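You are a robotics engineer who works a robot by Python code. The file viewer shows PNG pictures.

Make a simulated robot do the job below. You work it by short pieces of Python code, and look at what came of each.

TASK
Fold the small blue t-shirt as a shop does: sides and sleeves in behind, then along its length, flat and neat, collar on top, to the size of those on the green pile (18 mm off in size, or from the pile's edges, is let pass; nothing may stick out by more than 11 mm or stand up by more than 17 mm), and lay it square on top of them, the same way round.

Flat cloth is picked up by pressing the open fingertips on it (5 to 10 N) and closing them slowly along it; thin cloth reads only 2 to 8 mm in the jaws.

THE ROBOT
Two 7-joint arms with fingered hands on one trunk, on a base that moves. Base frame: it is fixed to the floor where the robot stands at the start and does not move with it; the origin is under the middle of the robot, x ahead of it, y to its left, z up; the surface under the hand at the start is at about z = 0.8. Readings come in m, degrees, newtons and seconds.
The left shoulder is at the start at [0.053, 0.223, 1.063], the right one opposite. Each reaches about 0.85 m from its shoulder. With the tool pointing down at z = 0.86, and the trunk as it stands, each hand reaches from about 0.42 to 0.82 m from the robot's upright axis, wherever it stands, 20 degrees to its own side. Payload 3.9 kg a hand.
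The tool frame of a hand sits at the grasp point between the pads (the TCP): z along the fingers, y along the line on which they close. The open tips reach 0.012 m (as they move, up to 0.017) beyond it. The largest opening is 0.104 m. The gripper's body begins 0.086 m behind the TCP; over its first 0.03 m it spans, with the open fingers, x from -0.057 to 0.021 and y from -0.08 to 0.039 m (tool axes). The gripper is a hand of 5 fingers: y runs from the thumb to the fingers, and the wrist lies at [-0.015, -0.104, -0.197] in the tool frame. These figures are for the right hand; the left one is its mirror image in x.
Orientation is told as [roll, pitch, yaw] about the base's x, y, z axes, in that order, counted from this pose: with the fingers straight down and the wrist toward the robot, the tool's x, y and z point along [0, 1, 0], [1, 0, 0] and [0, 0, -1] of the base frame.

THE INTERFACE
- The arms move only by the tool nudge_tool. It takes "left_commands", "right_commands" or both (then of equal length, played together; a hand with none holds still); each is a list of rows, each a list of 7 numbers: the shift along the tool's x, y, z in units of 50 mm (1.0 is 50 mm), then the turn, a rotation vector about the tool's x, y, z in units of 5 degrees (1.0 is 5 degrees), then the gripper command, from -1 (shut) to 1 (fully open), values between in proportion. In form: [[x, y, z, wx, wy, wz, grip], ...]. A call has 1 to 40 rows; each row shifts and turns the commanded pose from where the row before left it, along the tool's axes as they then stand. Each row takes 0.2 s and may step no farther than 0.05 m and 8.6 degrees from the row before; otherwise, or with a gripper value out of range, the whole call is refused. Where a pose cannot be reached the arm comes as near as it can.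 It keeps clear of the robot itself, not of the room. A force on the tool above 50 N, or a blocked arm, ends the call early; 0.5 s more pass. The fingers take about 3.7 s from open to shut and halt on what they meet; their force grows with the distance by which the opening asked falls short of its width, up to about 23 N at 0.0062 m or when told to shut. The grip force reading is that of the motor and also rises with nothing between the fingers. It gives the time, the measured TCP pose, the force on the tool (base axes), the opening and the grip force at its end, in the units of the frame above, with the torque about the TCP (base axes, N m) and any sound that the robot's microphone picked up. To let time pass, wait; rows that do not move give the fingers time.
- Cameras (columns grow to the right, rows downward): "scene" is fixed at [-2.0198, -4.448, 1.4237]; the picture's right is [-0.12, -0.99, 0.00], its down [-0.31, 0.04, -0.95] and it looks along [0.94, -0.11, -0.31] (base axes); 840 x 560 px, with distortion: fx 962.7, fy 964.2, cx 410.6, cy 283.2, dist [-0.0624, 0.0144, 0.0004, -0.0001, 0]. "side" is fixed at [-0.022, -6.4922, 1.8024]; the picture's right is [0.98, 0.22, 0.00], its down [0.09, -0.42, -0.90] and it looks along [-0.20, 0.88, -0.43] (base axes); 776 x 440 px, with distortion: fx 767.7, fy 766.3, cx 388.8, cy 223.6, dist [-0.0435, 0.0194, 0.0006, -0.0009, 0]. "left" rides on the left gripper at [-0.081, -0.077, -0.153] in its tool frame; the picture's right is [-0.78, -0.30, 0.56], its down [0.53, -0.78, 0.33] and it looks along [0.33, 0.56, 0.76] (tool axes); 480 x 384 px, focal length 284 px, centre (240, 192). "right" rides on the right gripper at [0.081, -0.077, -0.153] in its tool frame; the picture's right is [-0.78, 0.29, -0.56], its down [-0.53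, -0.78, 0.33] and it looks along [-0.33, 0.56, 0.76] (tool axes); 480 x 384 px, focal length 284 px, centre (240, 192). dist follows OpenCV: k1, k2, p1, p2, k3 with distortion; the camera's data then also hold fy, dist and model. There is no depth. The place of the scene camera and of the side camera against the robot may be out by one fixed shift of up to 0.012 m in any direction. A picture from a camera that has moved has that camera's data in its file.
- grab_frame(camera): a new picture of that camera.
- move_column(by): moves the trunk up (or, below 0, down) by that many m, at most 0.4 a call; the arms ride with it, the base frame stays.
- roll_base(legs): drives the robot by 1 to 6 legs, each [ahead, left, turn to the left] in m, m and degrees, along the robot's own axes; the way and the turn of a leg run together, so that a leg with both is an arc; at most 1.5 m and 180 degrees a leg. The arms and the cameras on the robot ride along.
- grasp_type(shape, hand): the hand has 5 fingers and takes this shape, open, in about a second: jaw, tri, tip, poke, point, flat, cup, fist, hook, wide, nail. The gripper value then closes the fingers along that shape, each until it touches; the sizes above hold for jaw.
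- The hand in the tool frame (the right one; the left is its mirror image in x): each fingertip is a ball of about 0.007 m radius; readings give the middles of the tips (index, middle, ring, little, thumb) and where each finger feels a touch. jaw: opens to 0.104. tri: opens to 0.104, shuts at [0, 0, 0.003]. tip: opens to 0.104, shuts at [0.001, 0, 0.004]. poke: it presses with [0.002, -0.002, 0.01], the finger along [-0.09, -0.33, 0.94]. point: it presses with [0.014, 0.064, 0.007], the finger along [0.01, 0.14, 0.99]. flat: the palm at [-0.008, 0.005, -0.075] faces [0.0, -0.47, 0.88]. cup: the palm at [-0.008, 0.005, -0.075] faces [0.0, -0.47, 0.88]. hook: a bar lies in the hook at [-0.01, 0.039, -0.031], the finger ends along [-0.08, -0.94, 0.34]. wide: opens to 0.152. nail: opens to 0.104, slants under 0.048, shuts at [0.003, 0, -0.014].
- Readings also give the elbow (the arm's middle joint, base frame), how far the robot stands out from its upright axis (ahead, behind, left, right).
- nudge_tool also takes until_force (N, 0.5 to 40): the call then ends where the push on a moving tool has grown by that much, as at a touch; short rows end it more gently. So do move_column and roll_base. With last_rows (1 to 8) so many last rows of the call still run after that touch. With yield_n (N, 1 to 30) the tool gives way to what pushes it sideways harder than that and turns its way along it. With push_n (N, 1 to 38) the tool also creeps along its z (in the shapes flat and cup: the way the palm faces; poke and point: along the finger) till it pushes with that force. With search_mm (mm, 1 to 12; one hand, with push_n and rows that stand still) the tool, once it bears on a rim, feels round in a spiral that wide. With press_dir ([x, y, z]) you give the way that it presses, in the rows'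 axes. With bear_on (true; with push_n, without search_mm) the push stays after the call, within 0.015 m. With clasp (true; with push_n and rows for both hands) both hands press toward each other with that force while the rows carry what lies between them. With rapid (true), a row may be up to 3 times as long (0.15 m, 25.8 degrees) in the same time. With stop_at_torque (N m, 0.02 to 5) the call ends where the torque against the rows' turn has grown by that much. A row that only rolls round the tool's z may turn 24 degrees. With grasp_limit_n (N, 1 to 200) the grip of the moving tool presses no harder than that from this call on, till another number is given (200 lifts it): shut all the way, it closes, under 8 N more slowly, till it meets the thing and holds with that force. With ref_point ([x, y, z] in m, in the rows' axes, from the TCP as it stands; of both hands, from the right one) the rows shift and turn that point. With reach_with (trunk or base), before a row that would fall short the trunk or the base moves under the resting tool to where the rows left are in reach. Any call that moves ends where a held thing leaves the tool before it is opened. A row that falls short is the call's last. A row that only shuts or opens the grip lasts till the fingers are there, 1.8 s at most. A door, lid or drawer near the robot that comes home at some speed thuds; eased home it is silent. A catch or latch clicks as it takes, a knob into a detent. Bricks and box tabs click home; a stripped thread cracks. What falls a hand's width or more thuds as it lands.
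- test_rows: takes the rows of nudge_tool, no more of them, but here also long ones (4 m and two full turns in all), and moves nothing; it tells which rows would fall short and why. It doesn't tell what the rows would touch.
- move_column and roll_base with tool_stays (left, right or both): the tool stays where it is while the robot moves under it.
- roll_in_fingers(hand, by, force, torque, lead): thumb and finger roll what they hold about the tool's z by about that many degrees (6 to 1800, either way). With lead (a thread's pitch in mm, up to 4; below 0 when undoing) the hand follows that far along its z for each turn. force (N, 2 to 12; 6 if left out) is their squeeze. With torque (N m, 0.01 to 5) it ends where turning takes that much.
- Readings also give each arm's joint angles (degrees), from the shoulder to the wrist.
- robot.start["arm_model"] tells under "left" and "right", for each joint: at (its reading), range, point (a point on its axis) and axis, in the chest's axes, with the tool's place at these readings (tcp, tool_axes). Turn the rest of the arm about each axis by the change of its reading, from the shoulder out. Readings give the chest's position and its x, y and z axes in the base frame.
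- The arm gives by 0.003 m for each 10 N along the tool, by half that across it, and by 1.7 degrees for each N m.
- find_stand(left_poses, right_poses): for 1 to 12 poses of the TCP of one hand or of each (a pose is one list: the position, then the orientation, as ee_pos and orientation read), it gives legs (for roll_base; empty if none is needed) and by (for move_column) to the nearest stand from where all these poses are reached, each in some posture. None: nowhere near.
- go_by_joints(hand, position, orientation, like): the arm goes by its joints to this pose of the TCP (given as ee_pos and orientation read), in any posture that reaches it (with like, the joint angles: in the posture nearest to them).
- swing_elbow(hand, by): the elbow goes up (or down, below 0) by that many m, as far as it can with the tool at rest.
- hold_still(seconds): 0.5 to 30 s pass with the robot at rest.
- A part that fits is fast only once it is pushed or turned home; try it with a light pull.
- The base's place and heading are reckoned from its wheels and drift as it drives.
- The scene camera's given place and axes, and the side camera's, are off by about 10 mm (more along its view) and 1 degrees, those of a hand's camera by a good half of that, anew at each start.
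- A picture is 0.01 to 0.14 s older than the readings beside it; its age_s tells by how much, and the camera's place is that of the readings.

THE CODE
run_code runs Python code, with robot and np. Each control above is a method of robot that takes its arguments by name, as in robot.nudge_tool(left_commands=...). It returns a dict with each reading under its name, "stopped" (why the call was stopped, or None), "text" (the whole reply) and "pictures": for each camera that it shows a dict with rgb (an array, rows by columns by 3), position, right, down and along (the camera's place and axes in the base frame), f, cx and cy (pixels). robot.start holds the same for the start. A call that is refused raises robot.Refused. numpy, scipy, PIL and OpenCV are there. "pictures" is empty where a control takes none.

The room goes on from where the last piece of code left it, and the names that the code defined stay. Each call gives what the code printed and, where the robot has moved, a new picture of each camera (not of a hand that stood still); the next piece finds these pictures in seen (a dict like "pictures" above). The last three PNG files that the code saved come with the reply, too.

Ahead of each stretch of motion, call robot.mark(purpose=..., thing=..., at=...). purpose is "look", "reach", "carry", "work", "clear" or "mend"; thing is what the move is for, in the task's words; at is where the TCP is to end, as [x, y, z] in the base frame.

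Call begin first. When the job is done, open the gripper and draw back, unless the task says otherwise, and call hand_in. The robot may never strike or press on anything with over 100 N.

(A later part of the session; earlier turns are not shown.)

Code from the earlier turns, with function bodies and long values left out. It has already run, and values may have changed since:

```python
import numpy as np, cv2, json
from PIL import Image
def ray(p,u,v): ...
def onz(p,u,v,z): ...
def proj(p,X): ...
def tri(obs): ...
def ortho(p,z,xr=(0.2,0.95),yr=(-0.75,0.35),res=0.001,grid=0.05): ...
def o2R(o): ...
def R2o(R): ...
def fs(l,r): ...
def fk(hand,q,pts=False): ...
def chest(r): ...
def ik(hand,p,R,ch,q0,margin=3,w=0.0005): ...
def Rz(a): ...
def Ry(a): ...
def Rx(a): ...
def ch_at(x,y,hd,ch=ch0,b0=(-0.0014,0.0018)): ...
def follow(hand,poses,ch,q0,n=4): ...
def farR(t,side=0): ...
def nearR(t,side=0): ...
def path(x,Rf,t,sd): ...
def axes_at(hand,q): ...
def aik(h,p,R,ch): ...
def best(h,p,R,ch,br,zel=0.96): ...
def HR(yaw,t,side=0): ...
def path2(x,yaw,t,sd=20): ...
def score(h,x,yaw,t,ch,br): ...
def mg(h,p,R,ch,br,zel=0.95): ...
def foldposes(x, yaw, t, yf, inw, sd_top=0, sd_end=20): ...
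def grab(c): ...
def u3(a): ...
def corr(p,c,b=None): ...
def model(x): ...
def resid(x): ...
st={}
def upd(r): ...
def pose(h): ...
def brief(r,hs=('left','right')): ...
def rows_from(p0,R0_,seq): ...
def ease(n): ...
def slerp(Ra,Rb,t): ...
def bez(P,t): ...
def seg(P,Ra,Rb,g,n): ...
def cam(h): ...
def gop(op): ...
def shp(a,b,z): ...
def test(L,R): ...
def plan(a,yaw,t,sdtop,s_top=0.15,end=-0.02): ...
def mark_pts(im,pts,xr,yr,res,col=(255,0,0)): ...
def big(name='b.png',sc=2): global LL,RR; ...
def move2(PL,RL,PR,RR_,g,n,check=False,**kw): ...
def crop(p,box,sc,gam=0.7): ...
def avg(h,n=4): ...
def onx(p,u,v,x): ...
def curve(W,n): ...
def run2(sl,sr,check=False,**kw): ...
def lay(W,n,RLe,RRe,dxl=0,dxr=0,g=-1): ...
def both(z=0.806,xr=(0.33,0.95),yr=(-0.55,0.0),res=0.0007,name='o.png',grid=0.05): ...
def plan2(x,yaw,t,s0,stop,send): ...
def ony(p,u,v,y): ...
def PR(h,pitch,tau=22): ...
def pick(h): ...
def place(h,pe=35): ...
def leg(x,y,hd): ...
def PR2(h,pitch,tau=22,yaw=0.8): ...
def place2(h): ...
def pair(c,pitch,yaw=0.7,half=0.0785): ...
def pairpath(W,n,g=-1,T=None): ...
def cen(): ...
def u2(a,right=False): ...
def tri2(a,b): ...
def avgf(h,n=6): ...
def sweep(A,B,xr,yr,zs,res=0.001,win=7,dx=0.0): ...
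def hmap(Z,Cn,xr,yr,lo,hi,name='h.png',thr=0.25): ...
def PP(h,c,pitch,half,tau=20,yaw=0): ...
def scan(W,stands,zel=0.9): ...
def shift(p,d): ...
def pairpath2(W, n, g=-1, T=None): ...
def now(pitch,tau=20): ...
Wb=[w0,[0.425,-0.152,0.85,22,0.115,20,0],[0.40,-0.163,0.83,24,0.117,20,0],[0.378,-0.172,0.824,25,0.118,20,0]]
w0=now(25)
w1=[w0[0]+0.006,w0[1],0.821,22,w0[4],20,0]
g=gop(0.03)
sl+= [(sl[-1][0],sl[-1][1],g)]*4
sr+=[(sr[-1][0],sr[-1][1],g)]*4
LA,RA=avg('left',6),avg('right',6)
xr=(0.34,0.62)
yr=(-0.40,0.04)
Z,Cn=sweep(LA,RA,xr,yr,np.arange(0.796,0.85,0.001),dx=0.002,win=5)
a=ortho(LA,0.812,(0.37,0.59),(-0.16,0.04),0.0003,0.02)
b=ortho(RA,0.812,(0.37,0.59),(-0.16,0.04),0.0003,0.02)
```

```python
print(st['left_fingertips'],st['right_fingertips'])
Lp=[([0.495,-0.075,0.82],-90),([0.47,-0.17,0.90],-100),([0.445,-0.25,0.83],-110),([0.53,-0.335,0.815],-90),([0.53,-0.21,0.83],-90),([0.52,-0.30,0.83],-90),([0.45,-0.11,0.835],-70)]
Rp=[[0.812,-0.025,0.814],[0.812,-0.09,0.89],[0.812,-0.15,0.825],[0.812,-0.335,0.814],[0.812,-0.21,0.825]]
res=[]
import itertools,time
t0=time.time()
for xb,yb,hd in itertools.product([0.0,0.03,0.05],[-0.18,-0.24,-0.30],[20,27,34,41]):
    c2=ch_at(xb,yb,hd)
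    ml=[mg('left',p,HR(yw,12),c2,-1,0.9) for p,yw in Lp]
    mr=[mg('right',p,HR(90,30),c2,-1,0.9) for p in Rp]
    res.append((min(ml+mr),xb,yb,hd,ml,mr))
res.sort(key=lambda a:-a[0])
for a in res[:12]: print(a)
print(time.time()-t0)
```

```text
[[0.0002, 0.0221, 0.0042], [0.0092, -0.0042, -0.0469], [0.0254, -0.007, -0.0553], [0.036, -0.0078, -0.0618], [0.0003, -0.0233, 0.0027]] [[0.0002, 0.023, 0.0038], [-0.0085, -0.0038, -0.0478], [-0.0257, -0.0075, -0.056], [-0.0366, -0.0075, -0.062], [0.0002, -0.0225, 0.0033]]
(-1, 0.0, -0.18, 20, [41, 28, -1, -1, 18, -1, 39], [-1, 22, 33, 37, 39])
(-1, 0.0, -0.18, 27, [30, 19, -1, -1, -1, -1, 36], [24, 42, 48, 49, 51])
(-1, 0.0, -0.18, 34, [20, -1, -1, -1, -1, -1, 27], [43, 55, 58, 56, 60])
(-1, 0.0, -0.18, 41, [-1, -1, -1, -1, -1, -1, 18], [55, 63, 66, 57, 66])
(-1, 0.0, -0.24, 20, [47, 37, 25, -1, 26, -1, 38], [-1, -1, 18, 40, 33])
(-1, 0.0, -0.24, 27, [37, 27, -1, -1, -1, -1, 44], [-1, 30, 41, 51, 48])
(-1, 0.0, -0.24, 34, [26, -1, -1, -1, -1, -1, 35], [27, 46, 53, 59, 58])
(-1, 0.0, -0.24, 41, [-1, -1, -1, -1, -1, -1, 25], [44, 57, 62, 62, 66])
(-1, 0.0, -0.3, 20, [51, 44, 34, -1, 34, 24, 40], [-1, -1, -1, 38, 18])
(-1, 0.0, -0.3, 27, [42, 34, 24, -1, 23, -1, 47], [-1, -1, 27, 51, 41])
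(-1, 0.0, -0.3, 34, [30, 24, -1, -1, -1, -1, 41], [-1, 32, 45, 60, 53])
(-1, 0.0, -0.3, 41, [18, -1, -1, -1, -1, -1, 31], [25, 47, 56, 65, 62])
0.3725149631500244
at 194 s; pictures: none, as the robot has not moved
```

```python
def srch(Ls,Rs,XB,YB,HD,top=8,zel=0.9):
    res=[]
    for xb,yb,hd in itertools.product(XB,YB,HD):
        c2=ch_at(xb,yb,hd)
        ml=[mg('left',p,R,c2,-1,zel) for p,R in Ls];mr=[mg('right',p,R,c2,-1,zel) for p,R in Rs]
        res.append((min(ml+mr),sum(min(m,30) for m in ml+mr),xb,yb,hd,ml,mr))
    res.sort(key=lambda a:(-a[0],-a[1]))
    for a in res[:top]: print(a)
XB=[-0.02,0.02,0.05]
print('left fold, left near')
srch([([0.495,-0.075,0.82],HR(-80,12)),([0.47,-0.17,0.90],HR(-90,12)),([0.445,-0.25,0.83],HR(-100,12))],[(p,HR(90,32)) for p in Rp[:3]],XB,[-0.12,-0.18,-0.24,-0.3],[15,20,25,30,35,40])
print('left fold, right near')
srch([(p,HR(-90,32)) for p in Rp[:3]],[([0.495,-0.075,0.82],HR(90,12)),([0.47,-0.17,0.90],HR(80,12)),([0.445,-0.25,0.83],HR(65,12))],XB,[0.05,0,-0.05,-0.1,-0.15,-0.2],[0,-10,-15,-20,-25,-30,-35])
print('right fold, left near')
srch([(p,HR(yw,12)) for p,yw in Lp[3:]],[(p,HR(90,32)) for p in Rp[3:]],XB,[-0.2,-0.25,-0.3,-0.35,-0.4],[0,10,15,20,25,30,35])
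print('both')
srch([([0.495,-0.075,0.82],HR(-80,12)),([0.445,-0.25,0.83],HR(-90,12))]+[(p,HR(yw,12)) for p,yw in Lp[3:]],[(p,HR(90,32)) for p in Rp],[0.02,0.05,0.07],[-0.2,-0.25,-0.3,-0.35],[10,15,20,25,30,35])
```

```text
left fold, left near
(29, 179, 0.05, -0.3, 30, [48, 39, 29], [30, 50, 60])
(28, 176, 0.05, -0.18, 15, [37, 39, 28], [28, 42, 51])
(26, 176, 0.05, -0.24, 25, [47, 38, 26], [38, 52, 61])
(23, 173, 0.05, -0.3, 35, [41, 33, 23], [43, 60, 68])
(22, 172, 0.05, -0.18, 20, [42, 35, 22], [40, 52, 60])
(21, 171, 0.05, -0.24, 20, [42, 40, 32], [21, 42, 51])
(20, 170, 0.05, -0.24, 30, [42, 32, 20], [48, 61, 69])
(20, 160, 0.02, -0.18, 20, [46, 33, 20], [20, 42, 48])
left fold, right near
(38, 180, 0.05, 0.05, -25, [63, 54, 42], [42, 43, 38])
(35, 180, 0.05, 0.05, -30, [69, 63, 52], [35, 48, 42])
(33, 180, 0.05, 0, -25, [67, 61, 51], [35, 41, 33])
(32, 180, 0.02, 0, -25, [56, 51, 39], [32, 48, 40])
(32, 180, 0.02, -0.05, -20, [51, 48, 38], [32, 43, 32])
(31, 180, 0.02, 0.05, -30, [58, 52, 38], [31, 47, 49])
(30, 180, 0.05, 0.05, -20, [54, 44, 30], [46, 38, 33])
(29, 179, 0.05, 0, -20, [60, 53, 41], [42, 36, 29])
right fold, left near
(32, 180, 0.05, -0.4, 20, [37, 52, 43, 35], [55, 32])
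(31, 180, 0.05, -0.35, 20, [31, 47, 37, 31], [61, 43])
(30, 180, 0.05, -0.4, 25, [30, 44, 36, 40], [64, 44])
(27, 177, 0.05, -0.35, 15, [37, 50, 44, 27], [53, 32])
(27, 175, 0.02, -0.35, 20, [27, 43, 33, 38], [49, 28])
(26, 173, 0.02, -0.4, 25, [26, 40, 32, 47], [52, 27])
(25, 172, 0.02, -0.3, 15, [27, 44, 33, 30], [43, 25])
(24, 174, 0.05, -0.3, 15, [30, 48, 36, 24], [57, 42])
both
(19, 308, 0.07, -0.3, 25, [45, 35, 19, 36, 25, 28], [26, 44, 54, 65, 63])
(13, 299, 0.07, -0.35, 30, [54, 38, 20, 35, 26, 36], [13, 43, 54, 62, 64])
(-1, 295, 0.07, -0.35, 25, [49, 34, 26, 42, 32, 31], [-1, 33, 45, 67, 55])
(-1, 288, 0.07, -0.3, 20, [40, 31, 25, 43, 31, 24], [-1, 33, 44, 70, 54])
(-1, 287, 0.05, -0.3, 20, [45, 35, 23, 41, 29, 28], [-1, 28, 41, 64, 51])
(-1, 287, 0.07, -0.3, 30, [50, 33, -1, 29, 19, 33], [39, 53, 62, 60, 66])
(-1, 286, 0.07, -0.35, 35, [48, 34, -1, 28, 19, 40], [35, 53, 63, 57, 66])
(-1, 285, 0.05, -0.35, 25, [54, 38, 24, 40, 30, 35], [-1, 22, 42, 68, 53])
at 194 s; pictures: none, as the robot has not moved
```

```python
robot.mark(purpose='reach',thing='left side and sleeve of the blue t-shirt',at=[0.495,-0.08,0.87])
r=robot.roll_base(legs=[leg(0.05,-0.295,29)]); brief(r); print(st['robot x, y, heading'])
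r=move2([[0.495,0.0,1.0],[0.492,-0.075,0.872]],HR(-90,12),[[0.80,-0.04,1.0],[0.808,-0.028,0.868]],HR(90,32),gop(0.036),20)
if r: big()
```

```text
t 196.6 stopped None
  left [0.5015, 0.1354, 1.0507] [-24.8, -0.3, 28.3] F [0.8, 0.0, -0.9] op 0.031 gf 0.1 q [94.4, 41.4, -53.2, 90.2, 74.1, -81.6, 51.8] el [0.115, 0.228, 1.057]
  right [0.6298, -0.1023, 1.0506] [25.1, -0.1, 28.7] F [-0.1, -0.9, -1.3] op 0.0317 gf 0.1 q [87.8, 29.6, -41.8, 90.7, 62.3, -90.7, 54.5] el [0.527, -0.46, 1.024]
[0.0507, -0.2956, 28.8]
t 201.7 stopped None
  left [0.4923, -0.0754, 0.8721] [11.8, 0.2, -90.0] F [-0.5, 0.0, -0.7] op 0.0357 gf 0.0 q [79.3, 19.6, -59.9, 86.5, 95.3, -82.5, -61.3] el [0.206, 0.151, 0.97]
  right [0.8083, -0.028, 0.8687] [-32.0, 0.1, 90.1] F [-0.8, 1.2, 0.5] op 0.0355 gf 0.1 q [86.9, 9.7, -54.0, 36.1, 61.4, -52.2, -54.3] el [0.502, -0.347, 1.009]
  | left joints allow a turn about the tool's z of: [120.0, -200.0]
  | right joints allow a turn about the tool's z of: [90.0, -10.0]
at 202 s; pictures: scene, right, left, side, b.png
```

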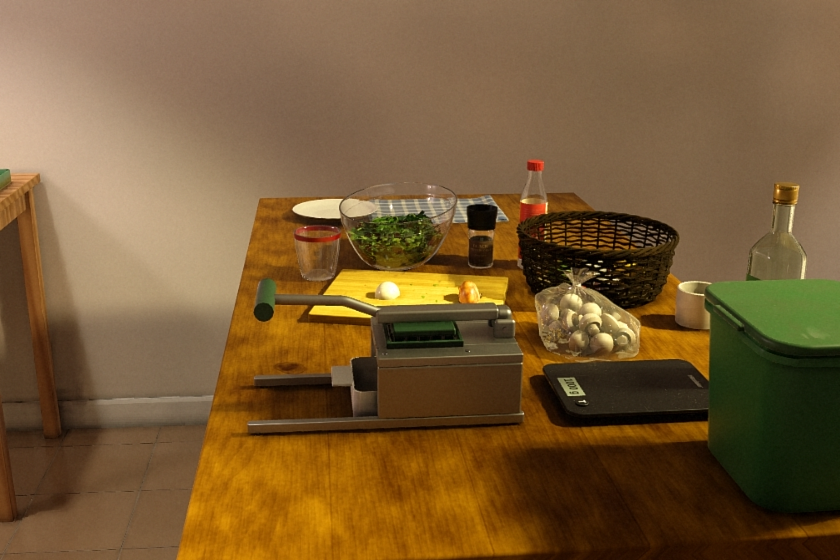

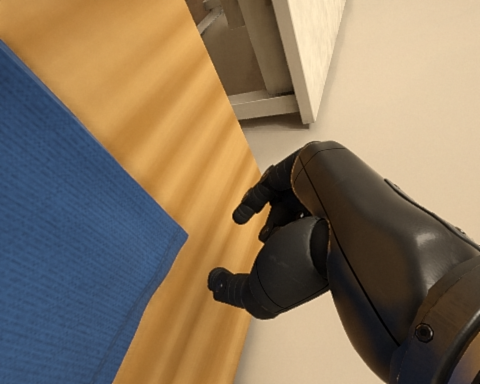

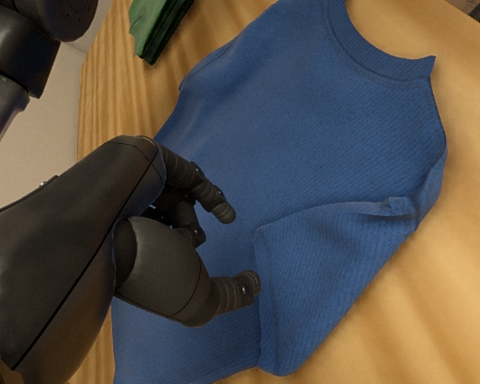

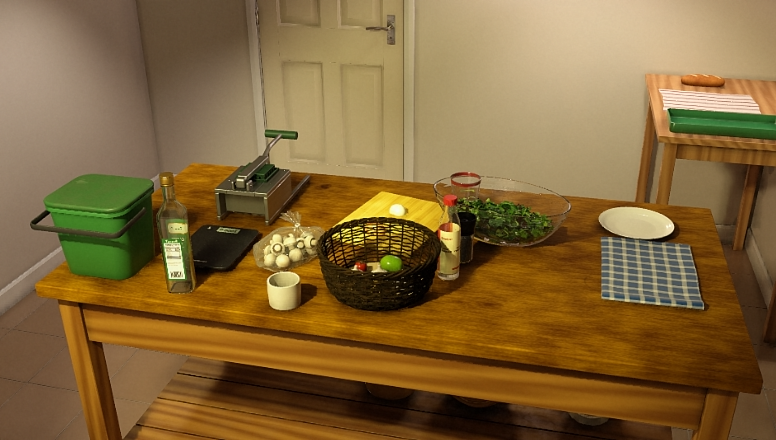

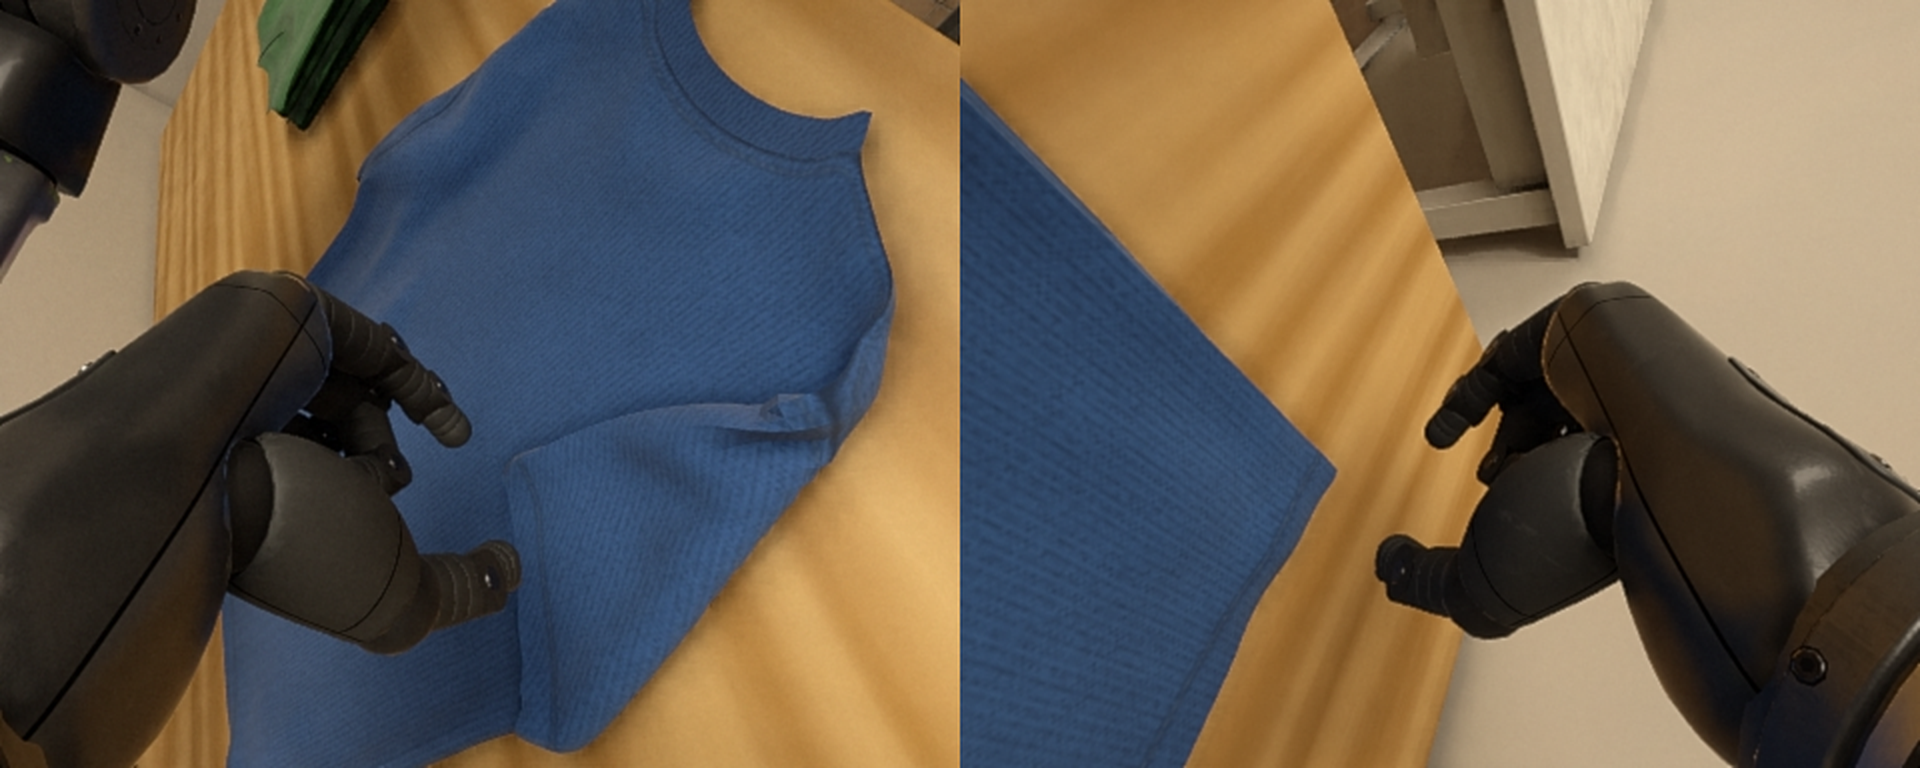

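```python
def two(zl,xl,yl,zr,xr_,yr_,res=0.0004,gain=1.4,grid=0.02):
    a=ortho(LL,zl,xl,yl,res,grid);b=ortho(RR,zr,xr_,yr_,res,grid)
    H=max(a.shape[0],b.shape[0]);pad=lambda m:np.pad(m,((0,H-m.shape[0]),(0,4),(0,0)))
    Image.fromarray(np.clip(np.hstack([pad(a),pad(b)])*gain,0,255).astype('u1')).save('o.png')
two(0.812,(0.32,0.60),(-0.30,0.04),0.808,(0.64,0.88),(-0.16,0.04))
print('peak',onz(LL,*u2((870,113)),0.806).round(4),'neck',onz(LL,*u2((745,95)),0.806).round(4))
print('hem corner',[onz(RR,*u2((1336,470),True),z).round(4) for z in (0.805,0.81,0.815)])
print('sleeve tip',[onz(LL,*u2((507,462)),z).round(4) for z in (0.81,0.815,0.82)])
print(st['left_fingertips'][0],st['left_fingertips'][4],st['right_fingertips'][0],st['right_fingertips'][4])
```

```text
peak [ 0.3358 -0.1323  0.806 ] neck [ 0.3545 -0.1752  0.806 ]
hem corner [array([ 0.8296, -0.009 ,  0.805 ]), array([ 0.824 , -0.0121,  0.81  ]), array([ 0.8183, -0.0152,  0.815 ])]
sleeve tip [array([ 0.5157, -0.1103,  0.81  ]), array([ 0.5121, -0.1074,  0.815 ]), array([ 0.5086, -0.1045,  0.82  ])]
[-0.0004, 0.0247, 0.0036] [0.0001, -0.0263, 0.0031] [-0.0003, 0.0248, 0.0043] [-0.0002, -0.0258, 0.0028]
at 202 s; pictures: o.png
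```

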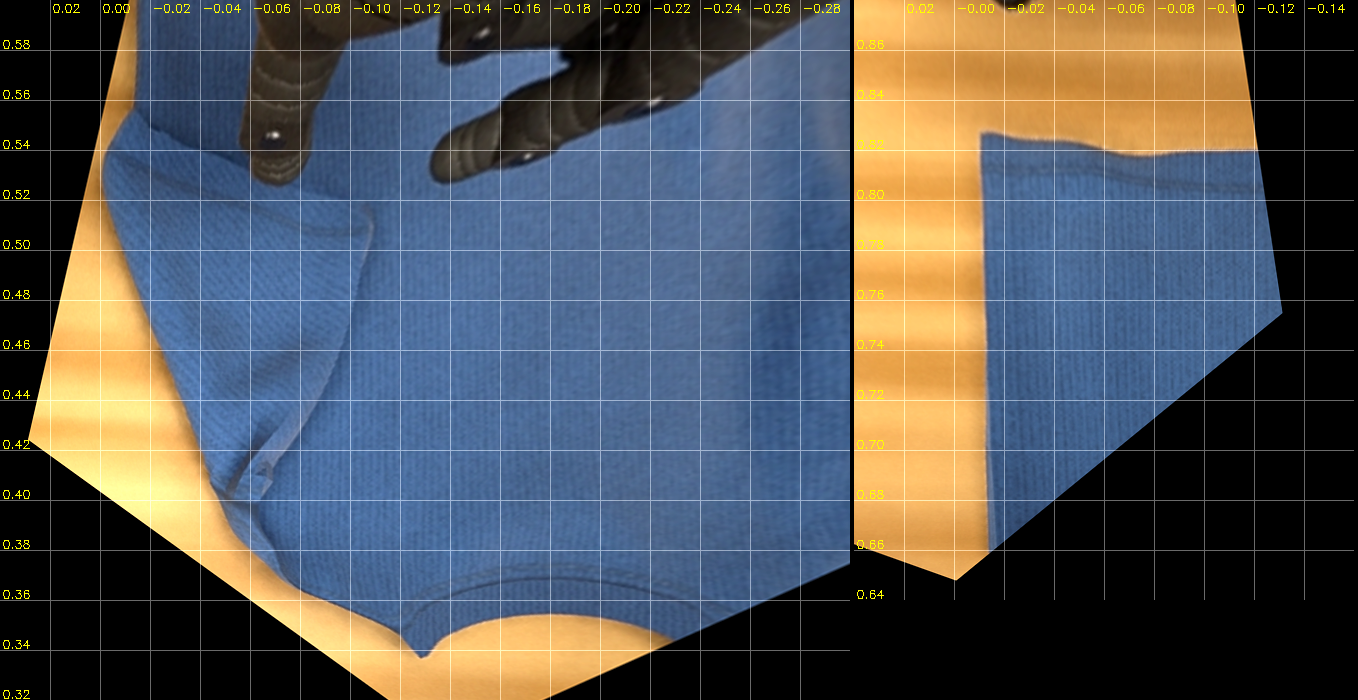

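```python
robot.mark(purpose='reach',thing='left side and sleeve of the blue t-shirt',at=[0.488,-0.091,0.819])
RLs=HR(-95,12,3)
print('left index/thumb dz',(RLs@np.array([0,0.022,0.0036]))[2],(RLs@np.array([0,-0.023,0.003]))[2])
```

```text
left index/thumb dz -0.00506162415638048 -0.001315069928156084
at 202 s; pictures: none, as the robot has not moved
```

```python
r=move2([[0.488,-0.091,0.85],[0.488,-0.091,0.8185]],RLs,[[0.803,-0.037,0.85],[0.802,-0.037,0.817]],HR(90,32),(gop(0.029),gop(0.034)),8)
r=robot.hold_still(seconds=0.5); brief(r); print(r.get('left_touch'),r.get('right_touch'),r.get('left_mean force'),r.get('right_mean force')); big()
```

```text
t 204.0 stopped None
  left [0.4886, -0.0919, 0.8183] [11.8, 3.8, -95.0] F [-0.4, 0.3, -0.7] op 0.0283 gf 0.0 q [76.4, 17.8, -64.9, 86.3, 91.6, -80.4, -66.0] el [0.209, 0.14, 0.951]
  right [0.8018, -0.0369, 0.8165] [-32.0, 0.1, 90.1] F [-1.1, 0.9, 0.7] op 0.035 gf 0.0 q [81.6, 12.4, -57.1, 40.6, 61.5, -47.8, -52.2] el [0.502, -0.364, 0.979]
  | left joints allow a turn about the tool's z of: [120.0, -140.0]
  | right joints allow a turn about the tool's z of: [90.0, -10.0]
t 204.5 stopped None
  left [0.4885, -0.0917, 0.8182] [11.8, 3.8, -94.9] F [-0.5, 0.3, -0.9] op 0.0283 gf 0.0 q [76.4, 17.8, -64.9, 86.3, 91.6, -80.4, -66.0] el [0.209, 0.14, 0.951]
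  right [0.8021, -0.0372, 0.8159] [-32.0, 0.1, 90.1] F [-0.9, 1.0, 0.6] op 0.035 gf 0.0 q [81.6, 12.4, -57.0, 40.5, 61.6, -47.7, -52.4] el [0.501, -0.364, 0.979]
None None [-0.43, 0.25, -0.81] [-0.96, 1.14, 0.61]
at 204 s; pictures: scene, right, left, side, b.png
```

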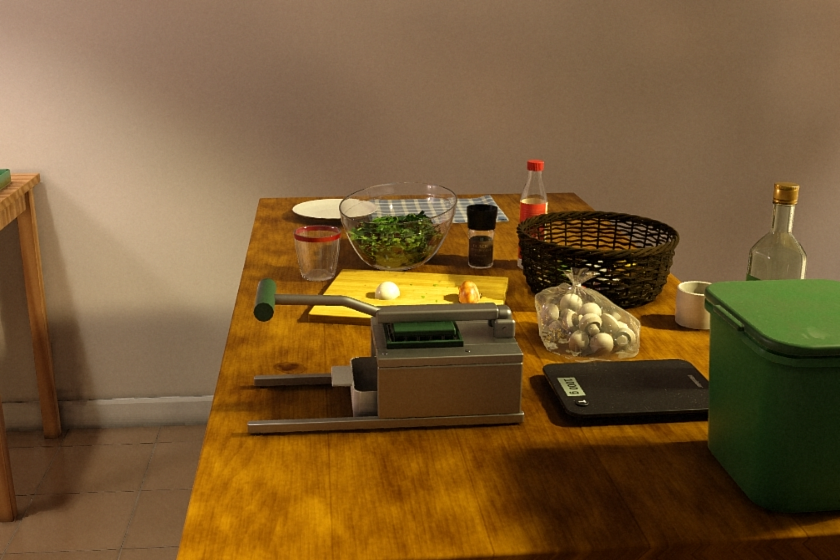

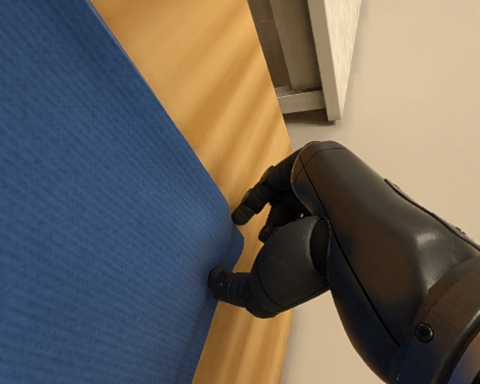

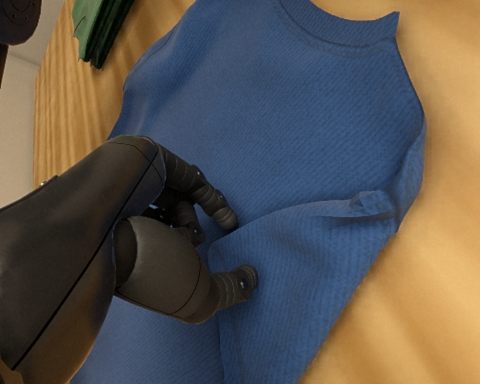

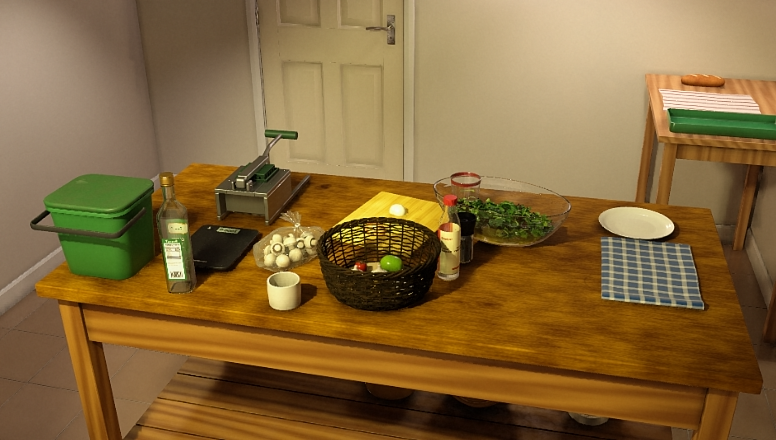

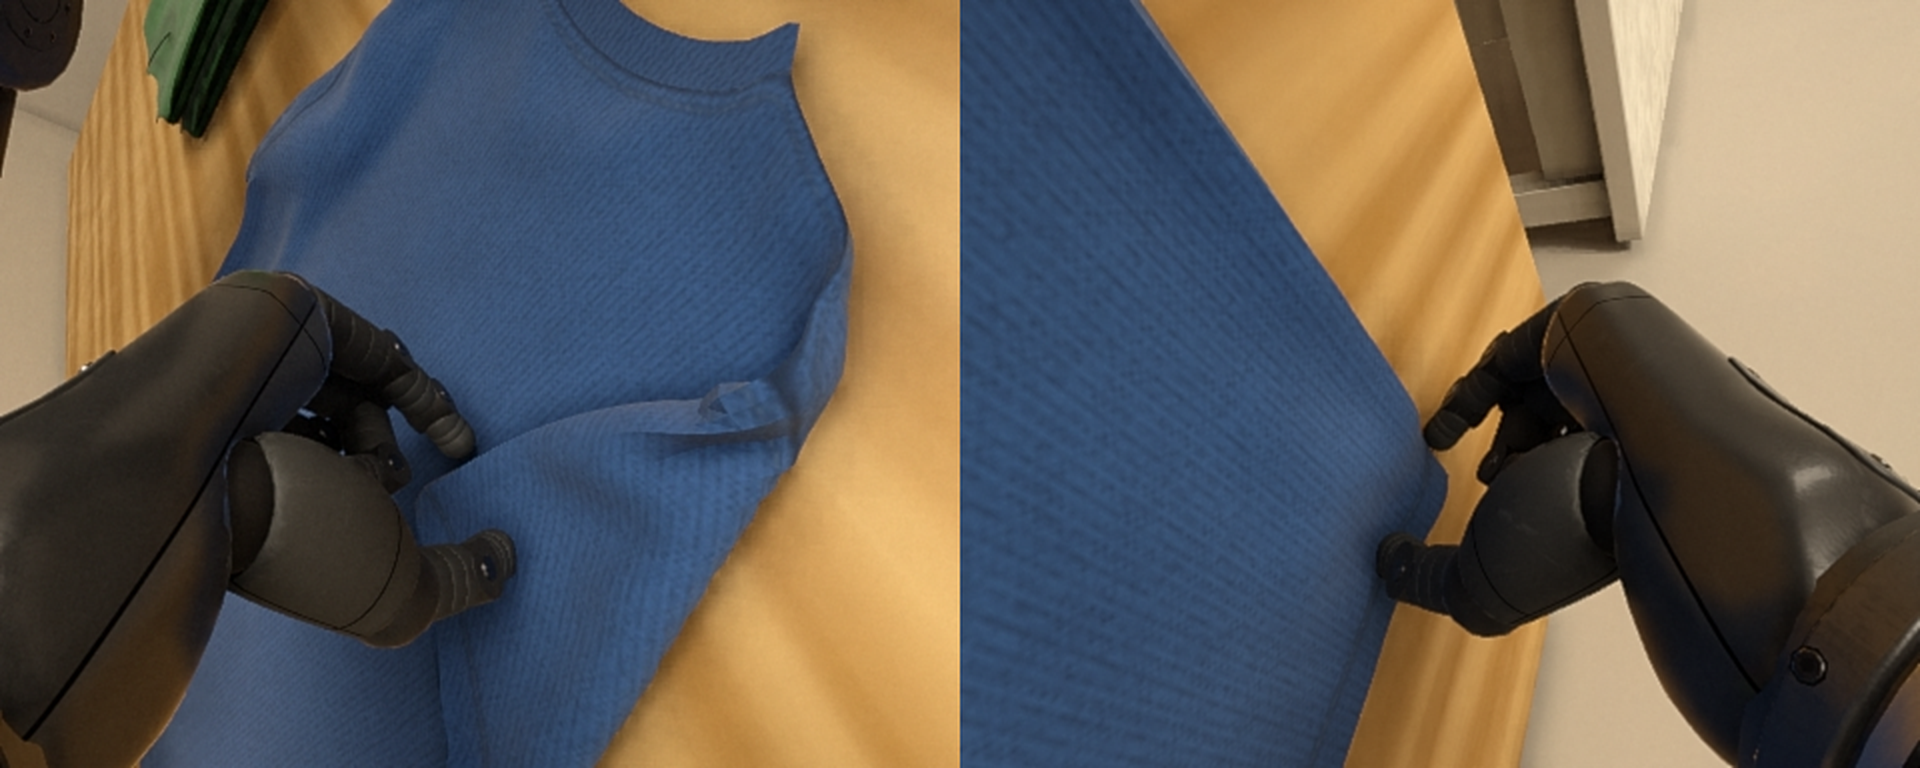

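```python
robot.mark(purpose='work',thing='left sleeve and hem corner of the blue t-shirt',at=[0.488,-0.078,0.816])
p,R=pose('left');yv=R[:,1].copy();yv[2]=0
seq=[(p+[0,0,-0.0015],R,gop(0.029))]
for k in range(1,8):
    f=k/7
    seq.append((p+[0,0,-0.0015-0.001*f]-yv*0.013*f,R,gop(0.029*(1-f)) if k<7 else -1))
seq+=[seq[-1]]*2
r=robot.nudge_tool(left_commands=rows_from(p,R,seq));brief(r);print(r.get('left_touch'))
g0=gop(0.034)
r=robot.nudge_tool(right_commands=[[0,0,0,0,0,0,g0]]*5,push_n=8);brief(r)
r=robot.nudge_tool(right_commands=[[0,0,0,0,0,0,float(g)] for g in np.linspace(g0,-1,9)[1:]]+[[0,0,0,0,0,0,-1]],push_n=8);brief(r);big()
```

```text
t 206.9 stopped None
  left [0.4897, -0.0787, 0.8156] [11.8, 3.8, -94.9] F [-0.7, -0.3, -0.5] op 0.0101 gf 22.9 q [76.2, 18.8, -64.4, 85.2, 92.2, -80.9, -68.0] el [0.205, 0.144, 0.95]
  right [0.8021, -0.0372, 0.816] [-32.0, 0.1, 90.1] F [-0.9, 1.3, 0.7] op 0.035 gf 0.0 q [81.6, 12.4, -57.0, 40.5, 61.6, -47.7, -52.4] el [0.502, -0.364, 0.979]
  | left joints allow a turn about the tool's z of: [120.0, -150.0]
None
t 208.5 stopped None
  left [0.4893, -0.0787, 0.8157] [11.8, 3.8, -94.9] F [-0.6, -0.3, -0.2] op 0.0101 gf 23.4 q [76.2, 18.7, -64.5, 85.0, 92.2, -80.9, -68.1] el [0.205, 0.144, 0.95]
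  right [0.8053, -0.0364, 0.8123] [-32.1, 0.0, 90.1] F [-2.9, 0.6, 6.3] op 0.0344 gf 0.0 q [81.8, 11.3, -56.5, 37.6, 62.5, -46.7, -54.8] el [0.5, -0.358, 0.98]
  | right_touch: [[0.0029, 0.0262, 0.0121], -, -, -, -]
  | right joints allow a turn about the tool's z of: [90.0, -10.0]
t 210.6 stopped None
  left [0.4895, -0.0788, 0.8156] [11.8, 3.8, -95.0] F [-0.6, -0.2, -0.4] op 0.0101 gf 22.6 q [76.2, 18.7, -64.4, 85.0, 92.2, -80.9, -68.2] el [0.205, 0.144, 0.95]
  right [0.8072, -0.0361, 0.8119] [-32.2, -0.2, 90.1] F [-2.1, 0.6, 7.2] op 0.0084 gf 22.5 q [81.9, 10.9, -56.2, 36.7, 62.7, -46.3, -55.5] el [0.499, -0.357, 0.98]
  | right_touch: [[0.0044, 0.0076, 0.0103], -, -, -, -]
  | right joints allow a turn about the tool's z of: [90.0, -10.0]
at 211 s; pictures: scene, right, left, side, b.png
```

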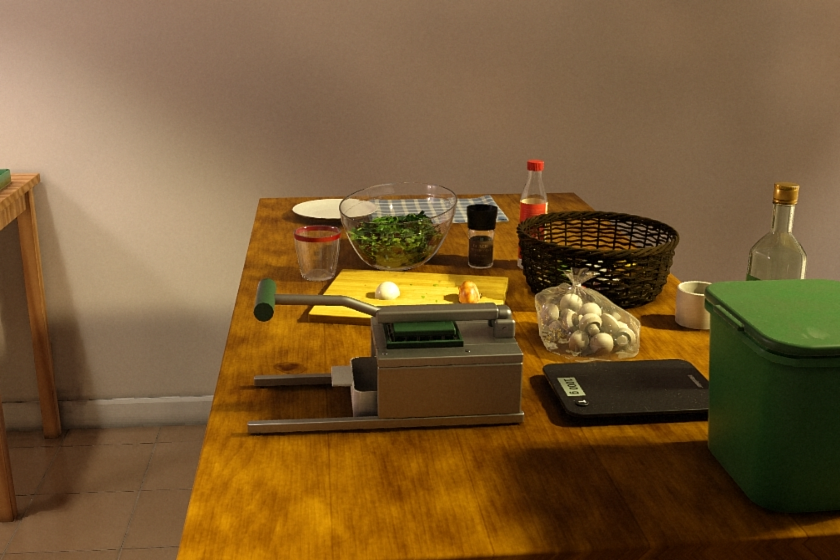

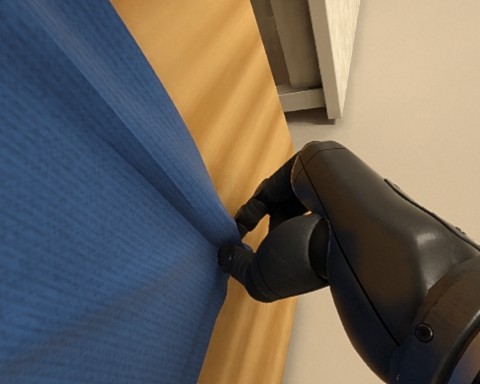

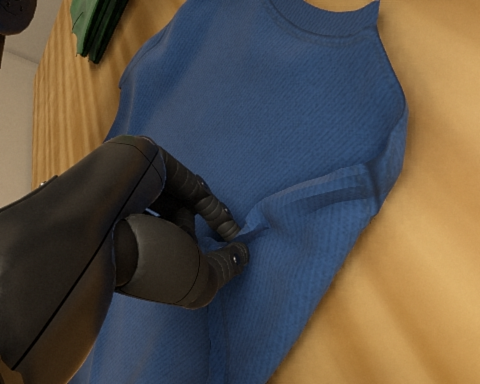

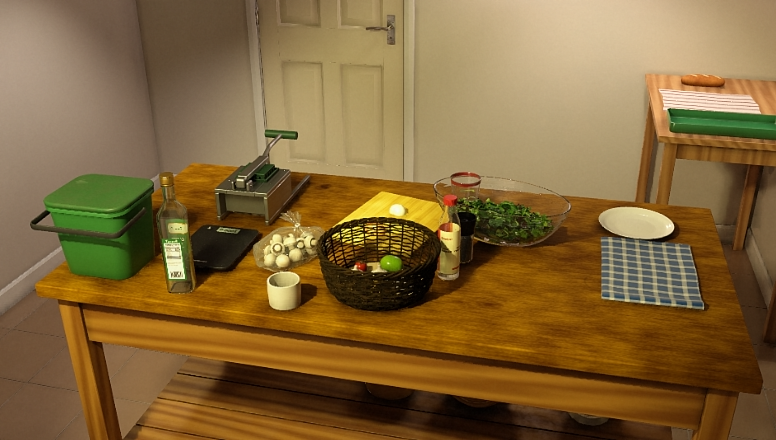

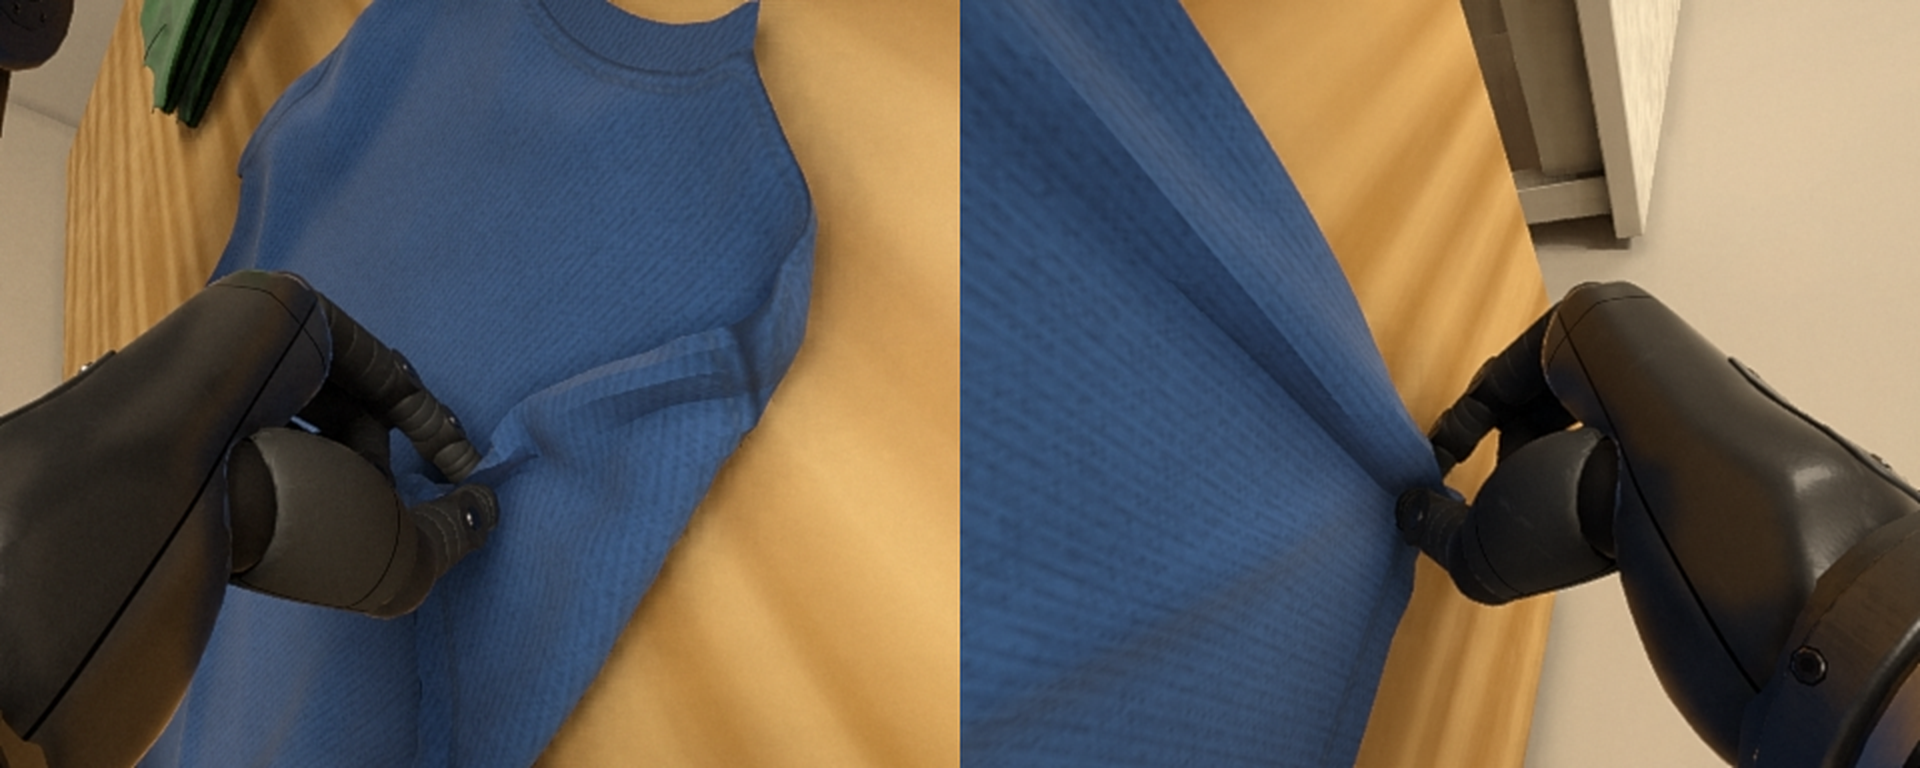

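```python
robot.mark(purpose='work',thing='fold left side and sleeve of the blue t-shirt',at=[0.456,-0.238,0.83])
r=move2([[0.488,-0.082,0.85],[0.478,-0.125,0.885]],HR(-98,12,3),[[0.807,-0.038,0.84],[0.806,-0.068,0.857]],HR(90,32),-1,9);big()
```

```text
t 213.6 stopped None
  left [0.4771, -0.125, 0.8842] [11.7, 4.8, -97.7] F [-0.7, -0.3, -0.8] op 0.0101 gf 22.9 q [83.0, 14.6, -63.6, 89.7, 95.0, -84.8, -59.0] el [0.231, 0.132, 0.985]
  right [0.8071, -0.0694, 0.8518] [-32.0, 0.1, 90.1] F [-1.0, 1.2, 0.8] op 0.0053 gf 10.7 q [82.2, 18.5, -55.4, 49.1, 61.8, -53.1, -50.5] el [0.512, -0.398, 0.985]
  | left joints allow a turn about the tool's z of: [130.0, -130.0]
  | right joints allow a turn about the tool's z of: [100.0, -20.0]
at 214 s; pictures: scene, right, left, side, b.png
```

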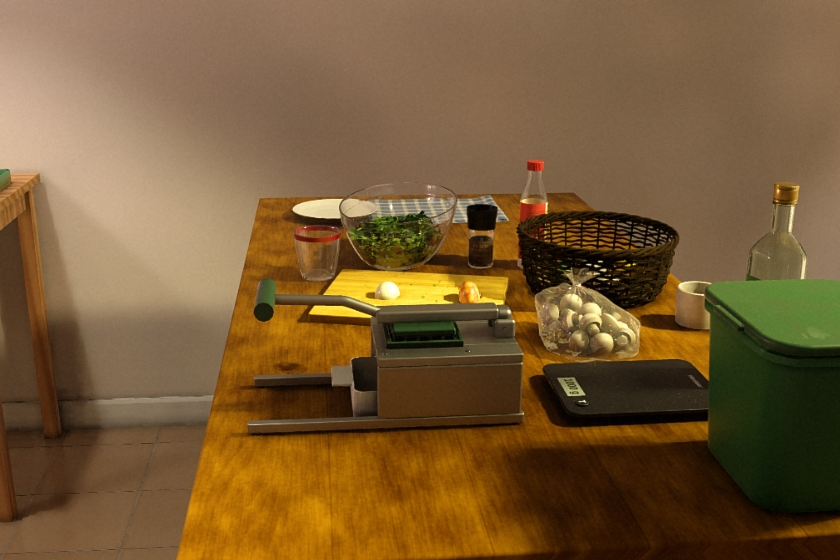

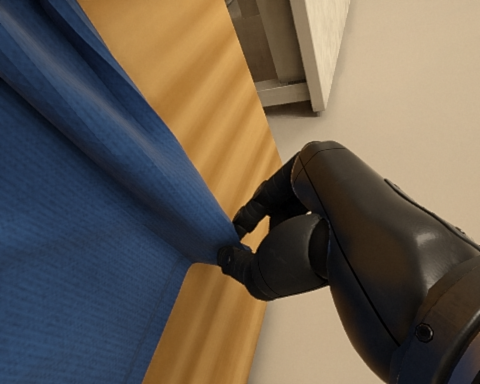

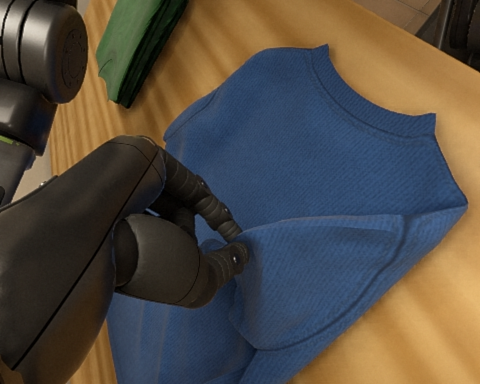

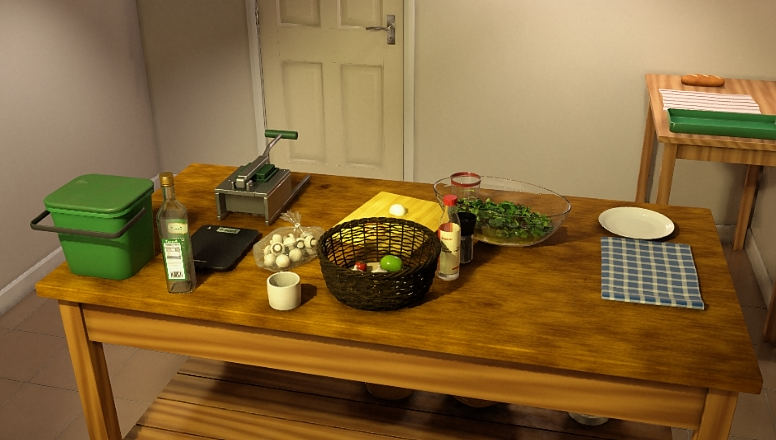

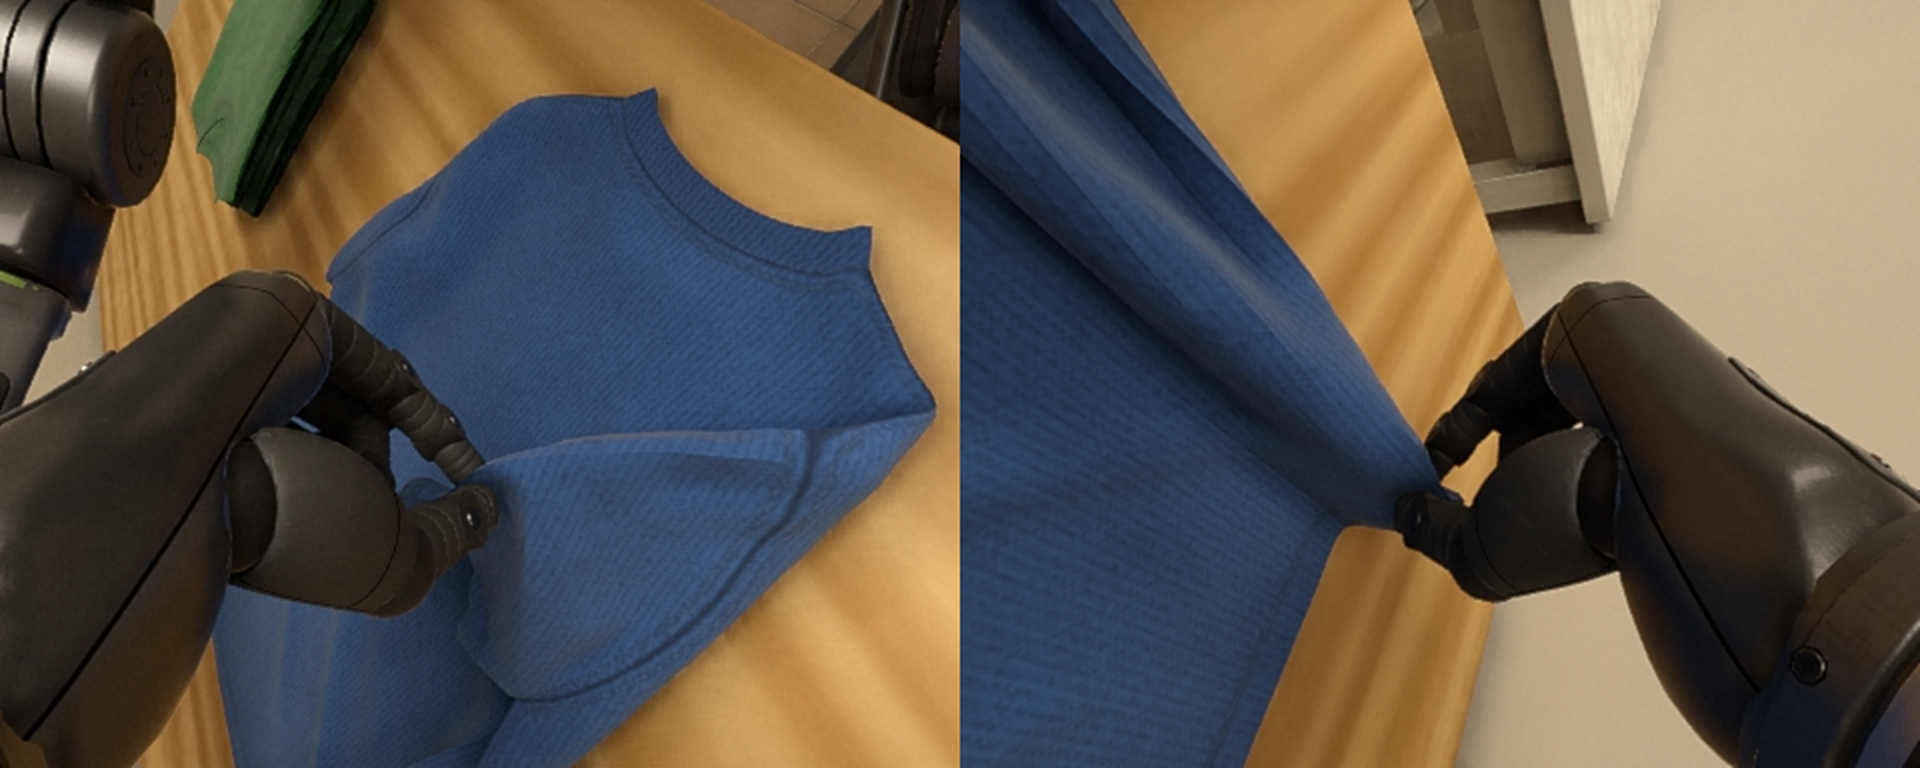

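```python
r=move2([[0.467,-0.19,0.905],[0.457,-0.226,0.853]],HR(-108,12,3),[[0.806,-0.11,0.865],[0.806,-0.128,0.838]],HR(90,32),-1,11)
if r:
    big(); two(0.81,(0.32,0.62),(-0.34,0.0),0.81,(0.55,0.88),(-0.25,0.0),res=0.0005)
```

```text
t 216.8 stopped None
  left [0.4578, -0.2261, 0.8528] [10.4, 6.5, -107.6] F [-0.4, 0.6, -0.4] op 0.0101 gf 23.2 q [81.1, 2.7, -69.4, 89.4, 91.2, -83.3, -57.7] el [0.266, 0.073, 0.972]
  right [0.8055, -0.1272, 0.8382] [-31.9, 0.1, 89.6] F [-1.0, 0.9, 0.7] op 0.0053 gf 9.9 q [76.9, 28.2, -53.7, 61.2, 62.4, -54.3, -48.8] el [0.514, -0.456, 0.965]
  | left joints allow a turn about the tool's z of: [130.0, -130.0]
  | right joints allow a turn about the tool's z of: [90.0, -40.0]
at 218 s; pictures: scene, right, left, side, b.png, o.png
```

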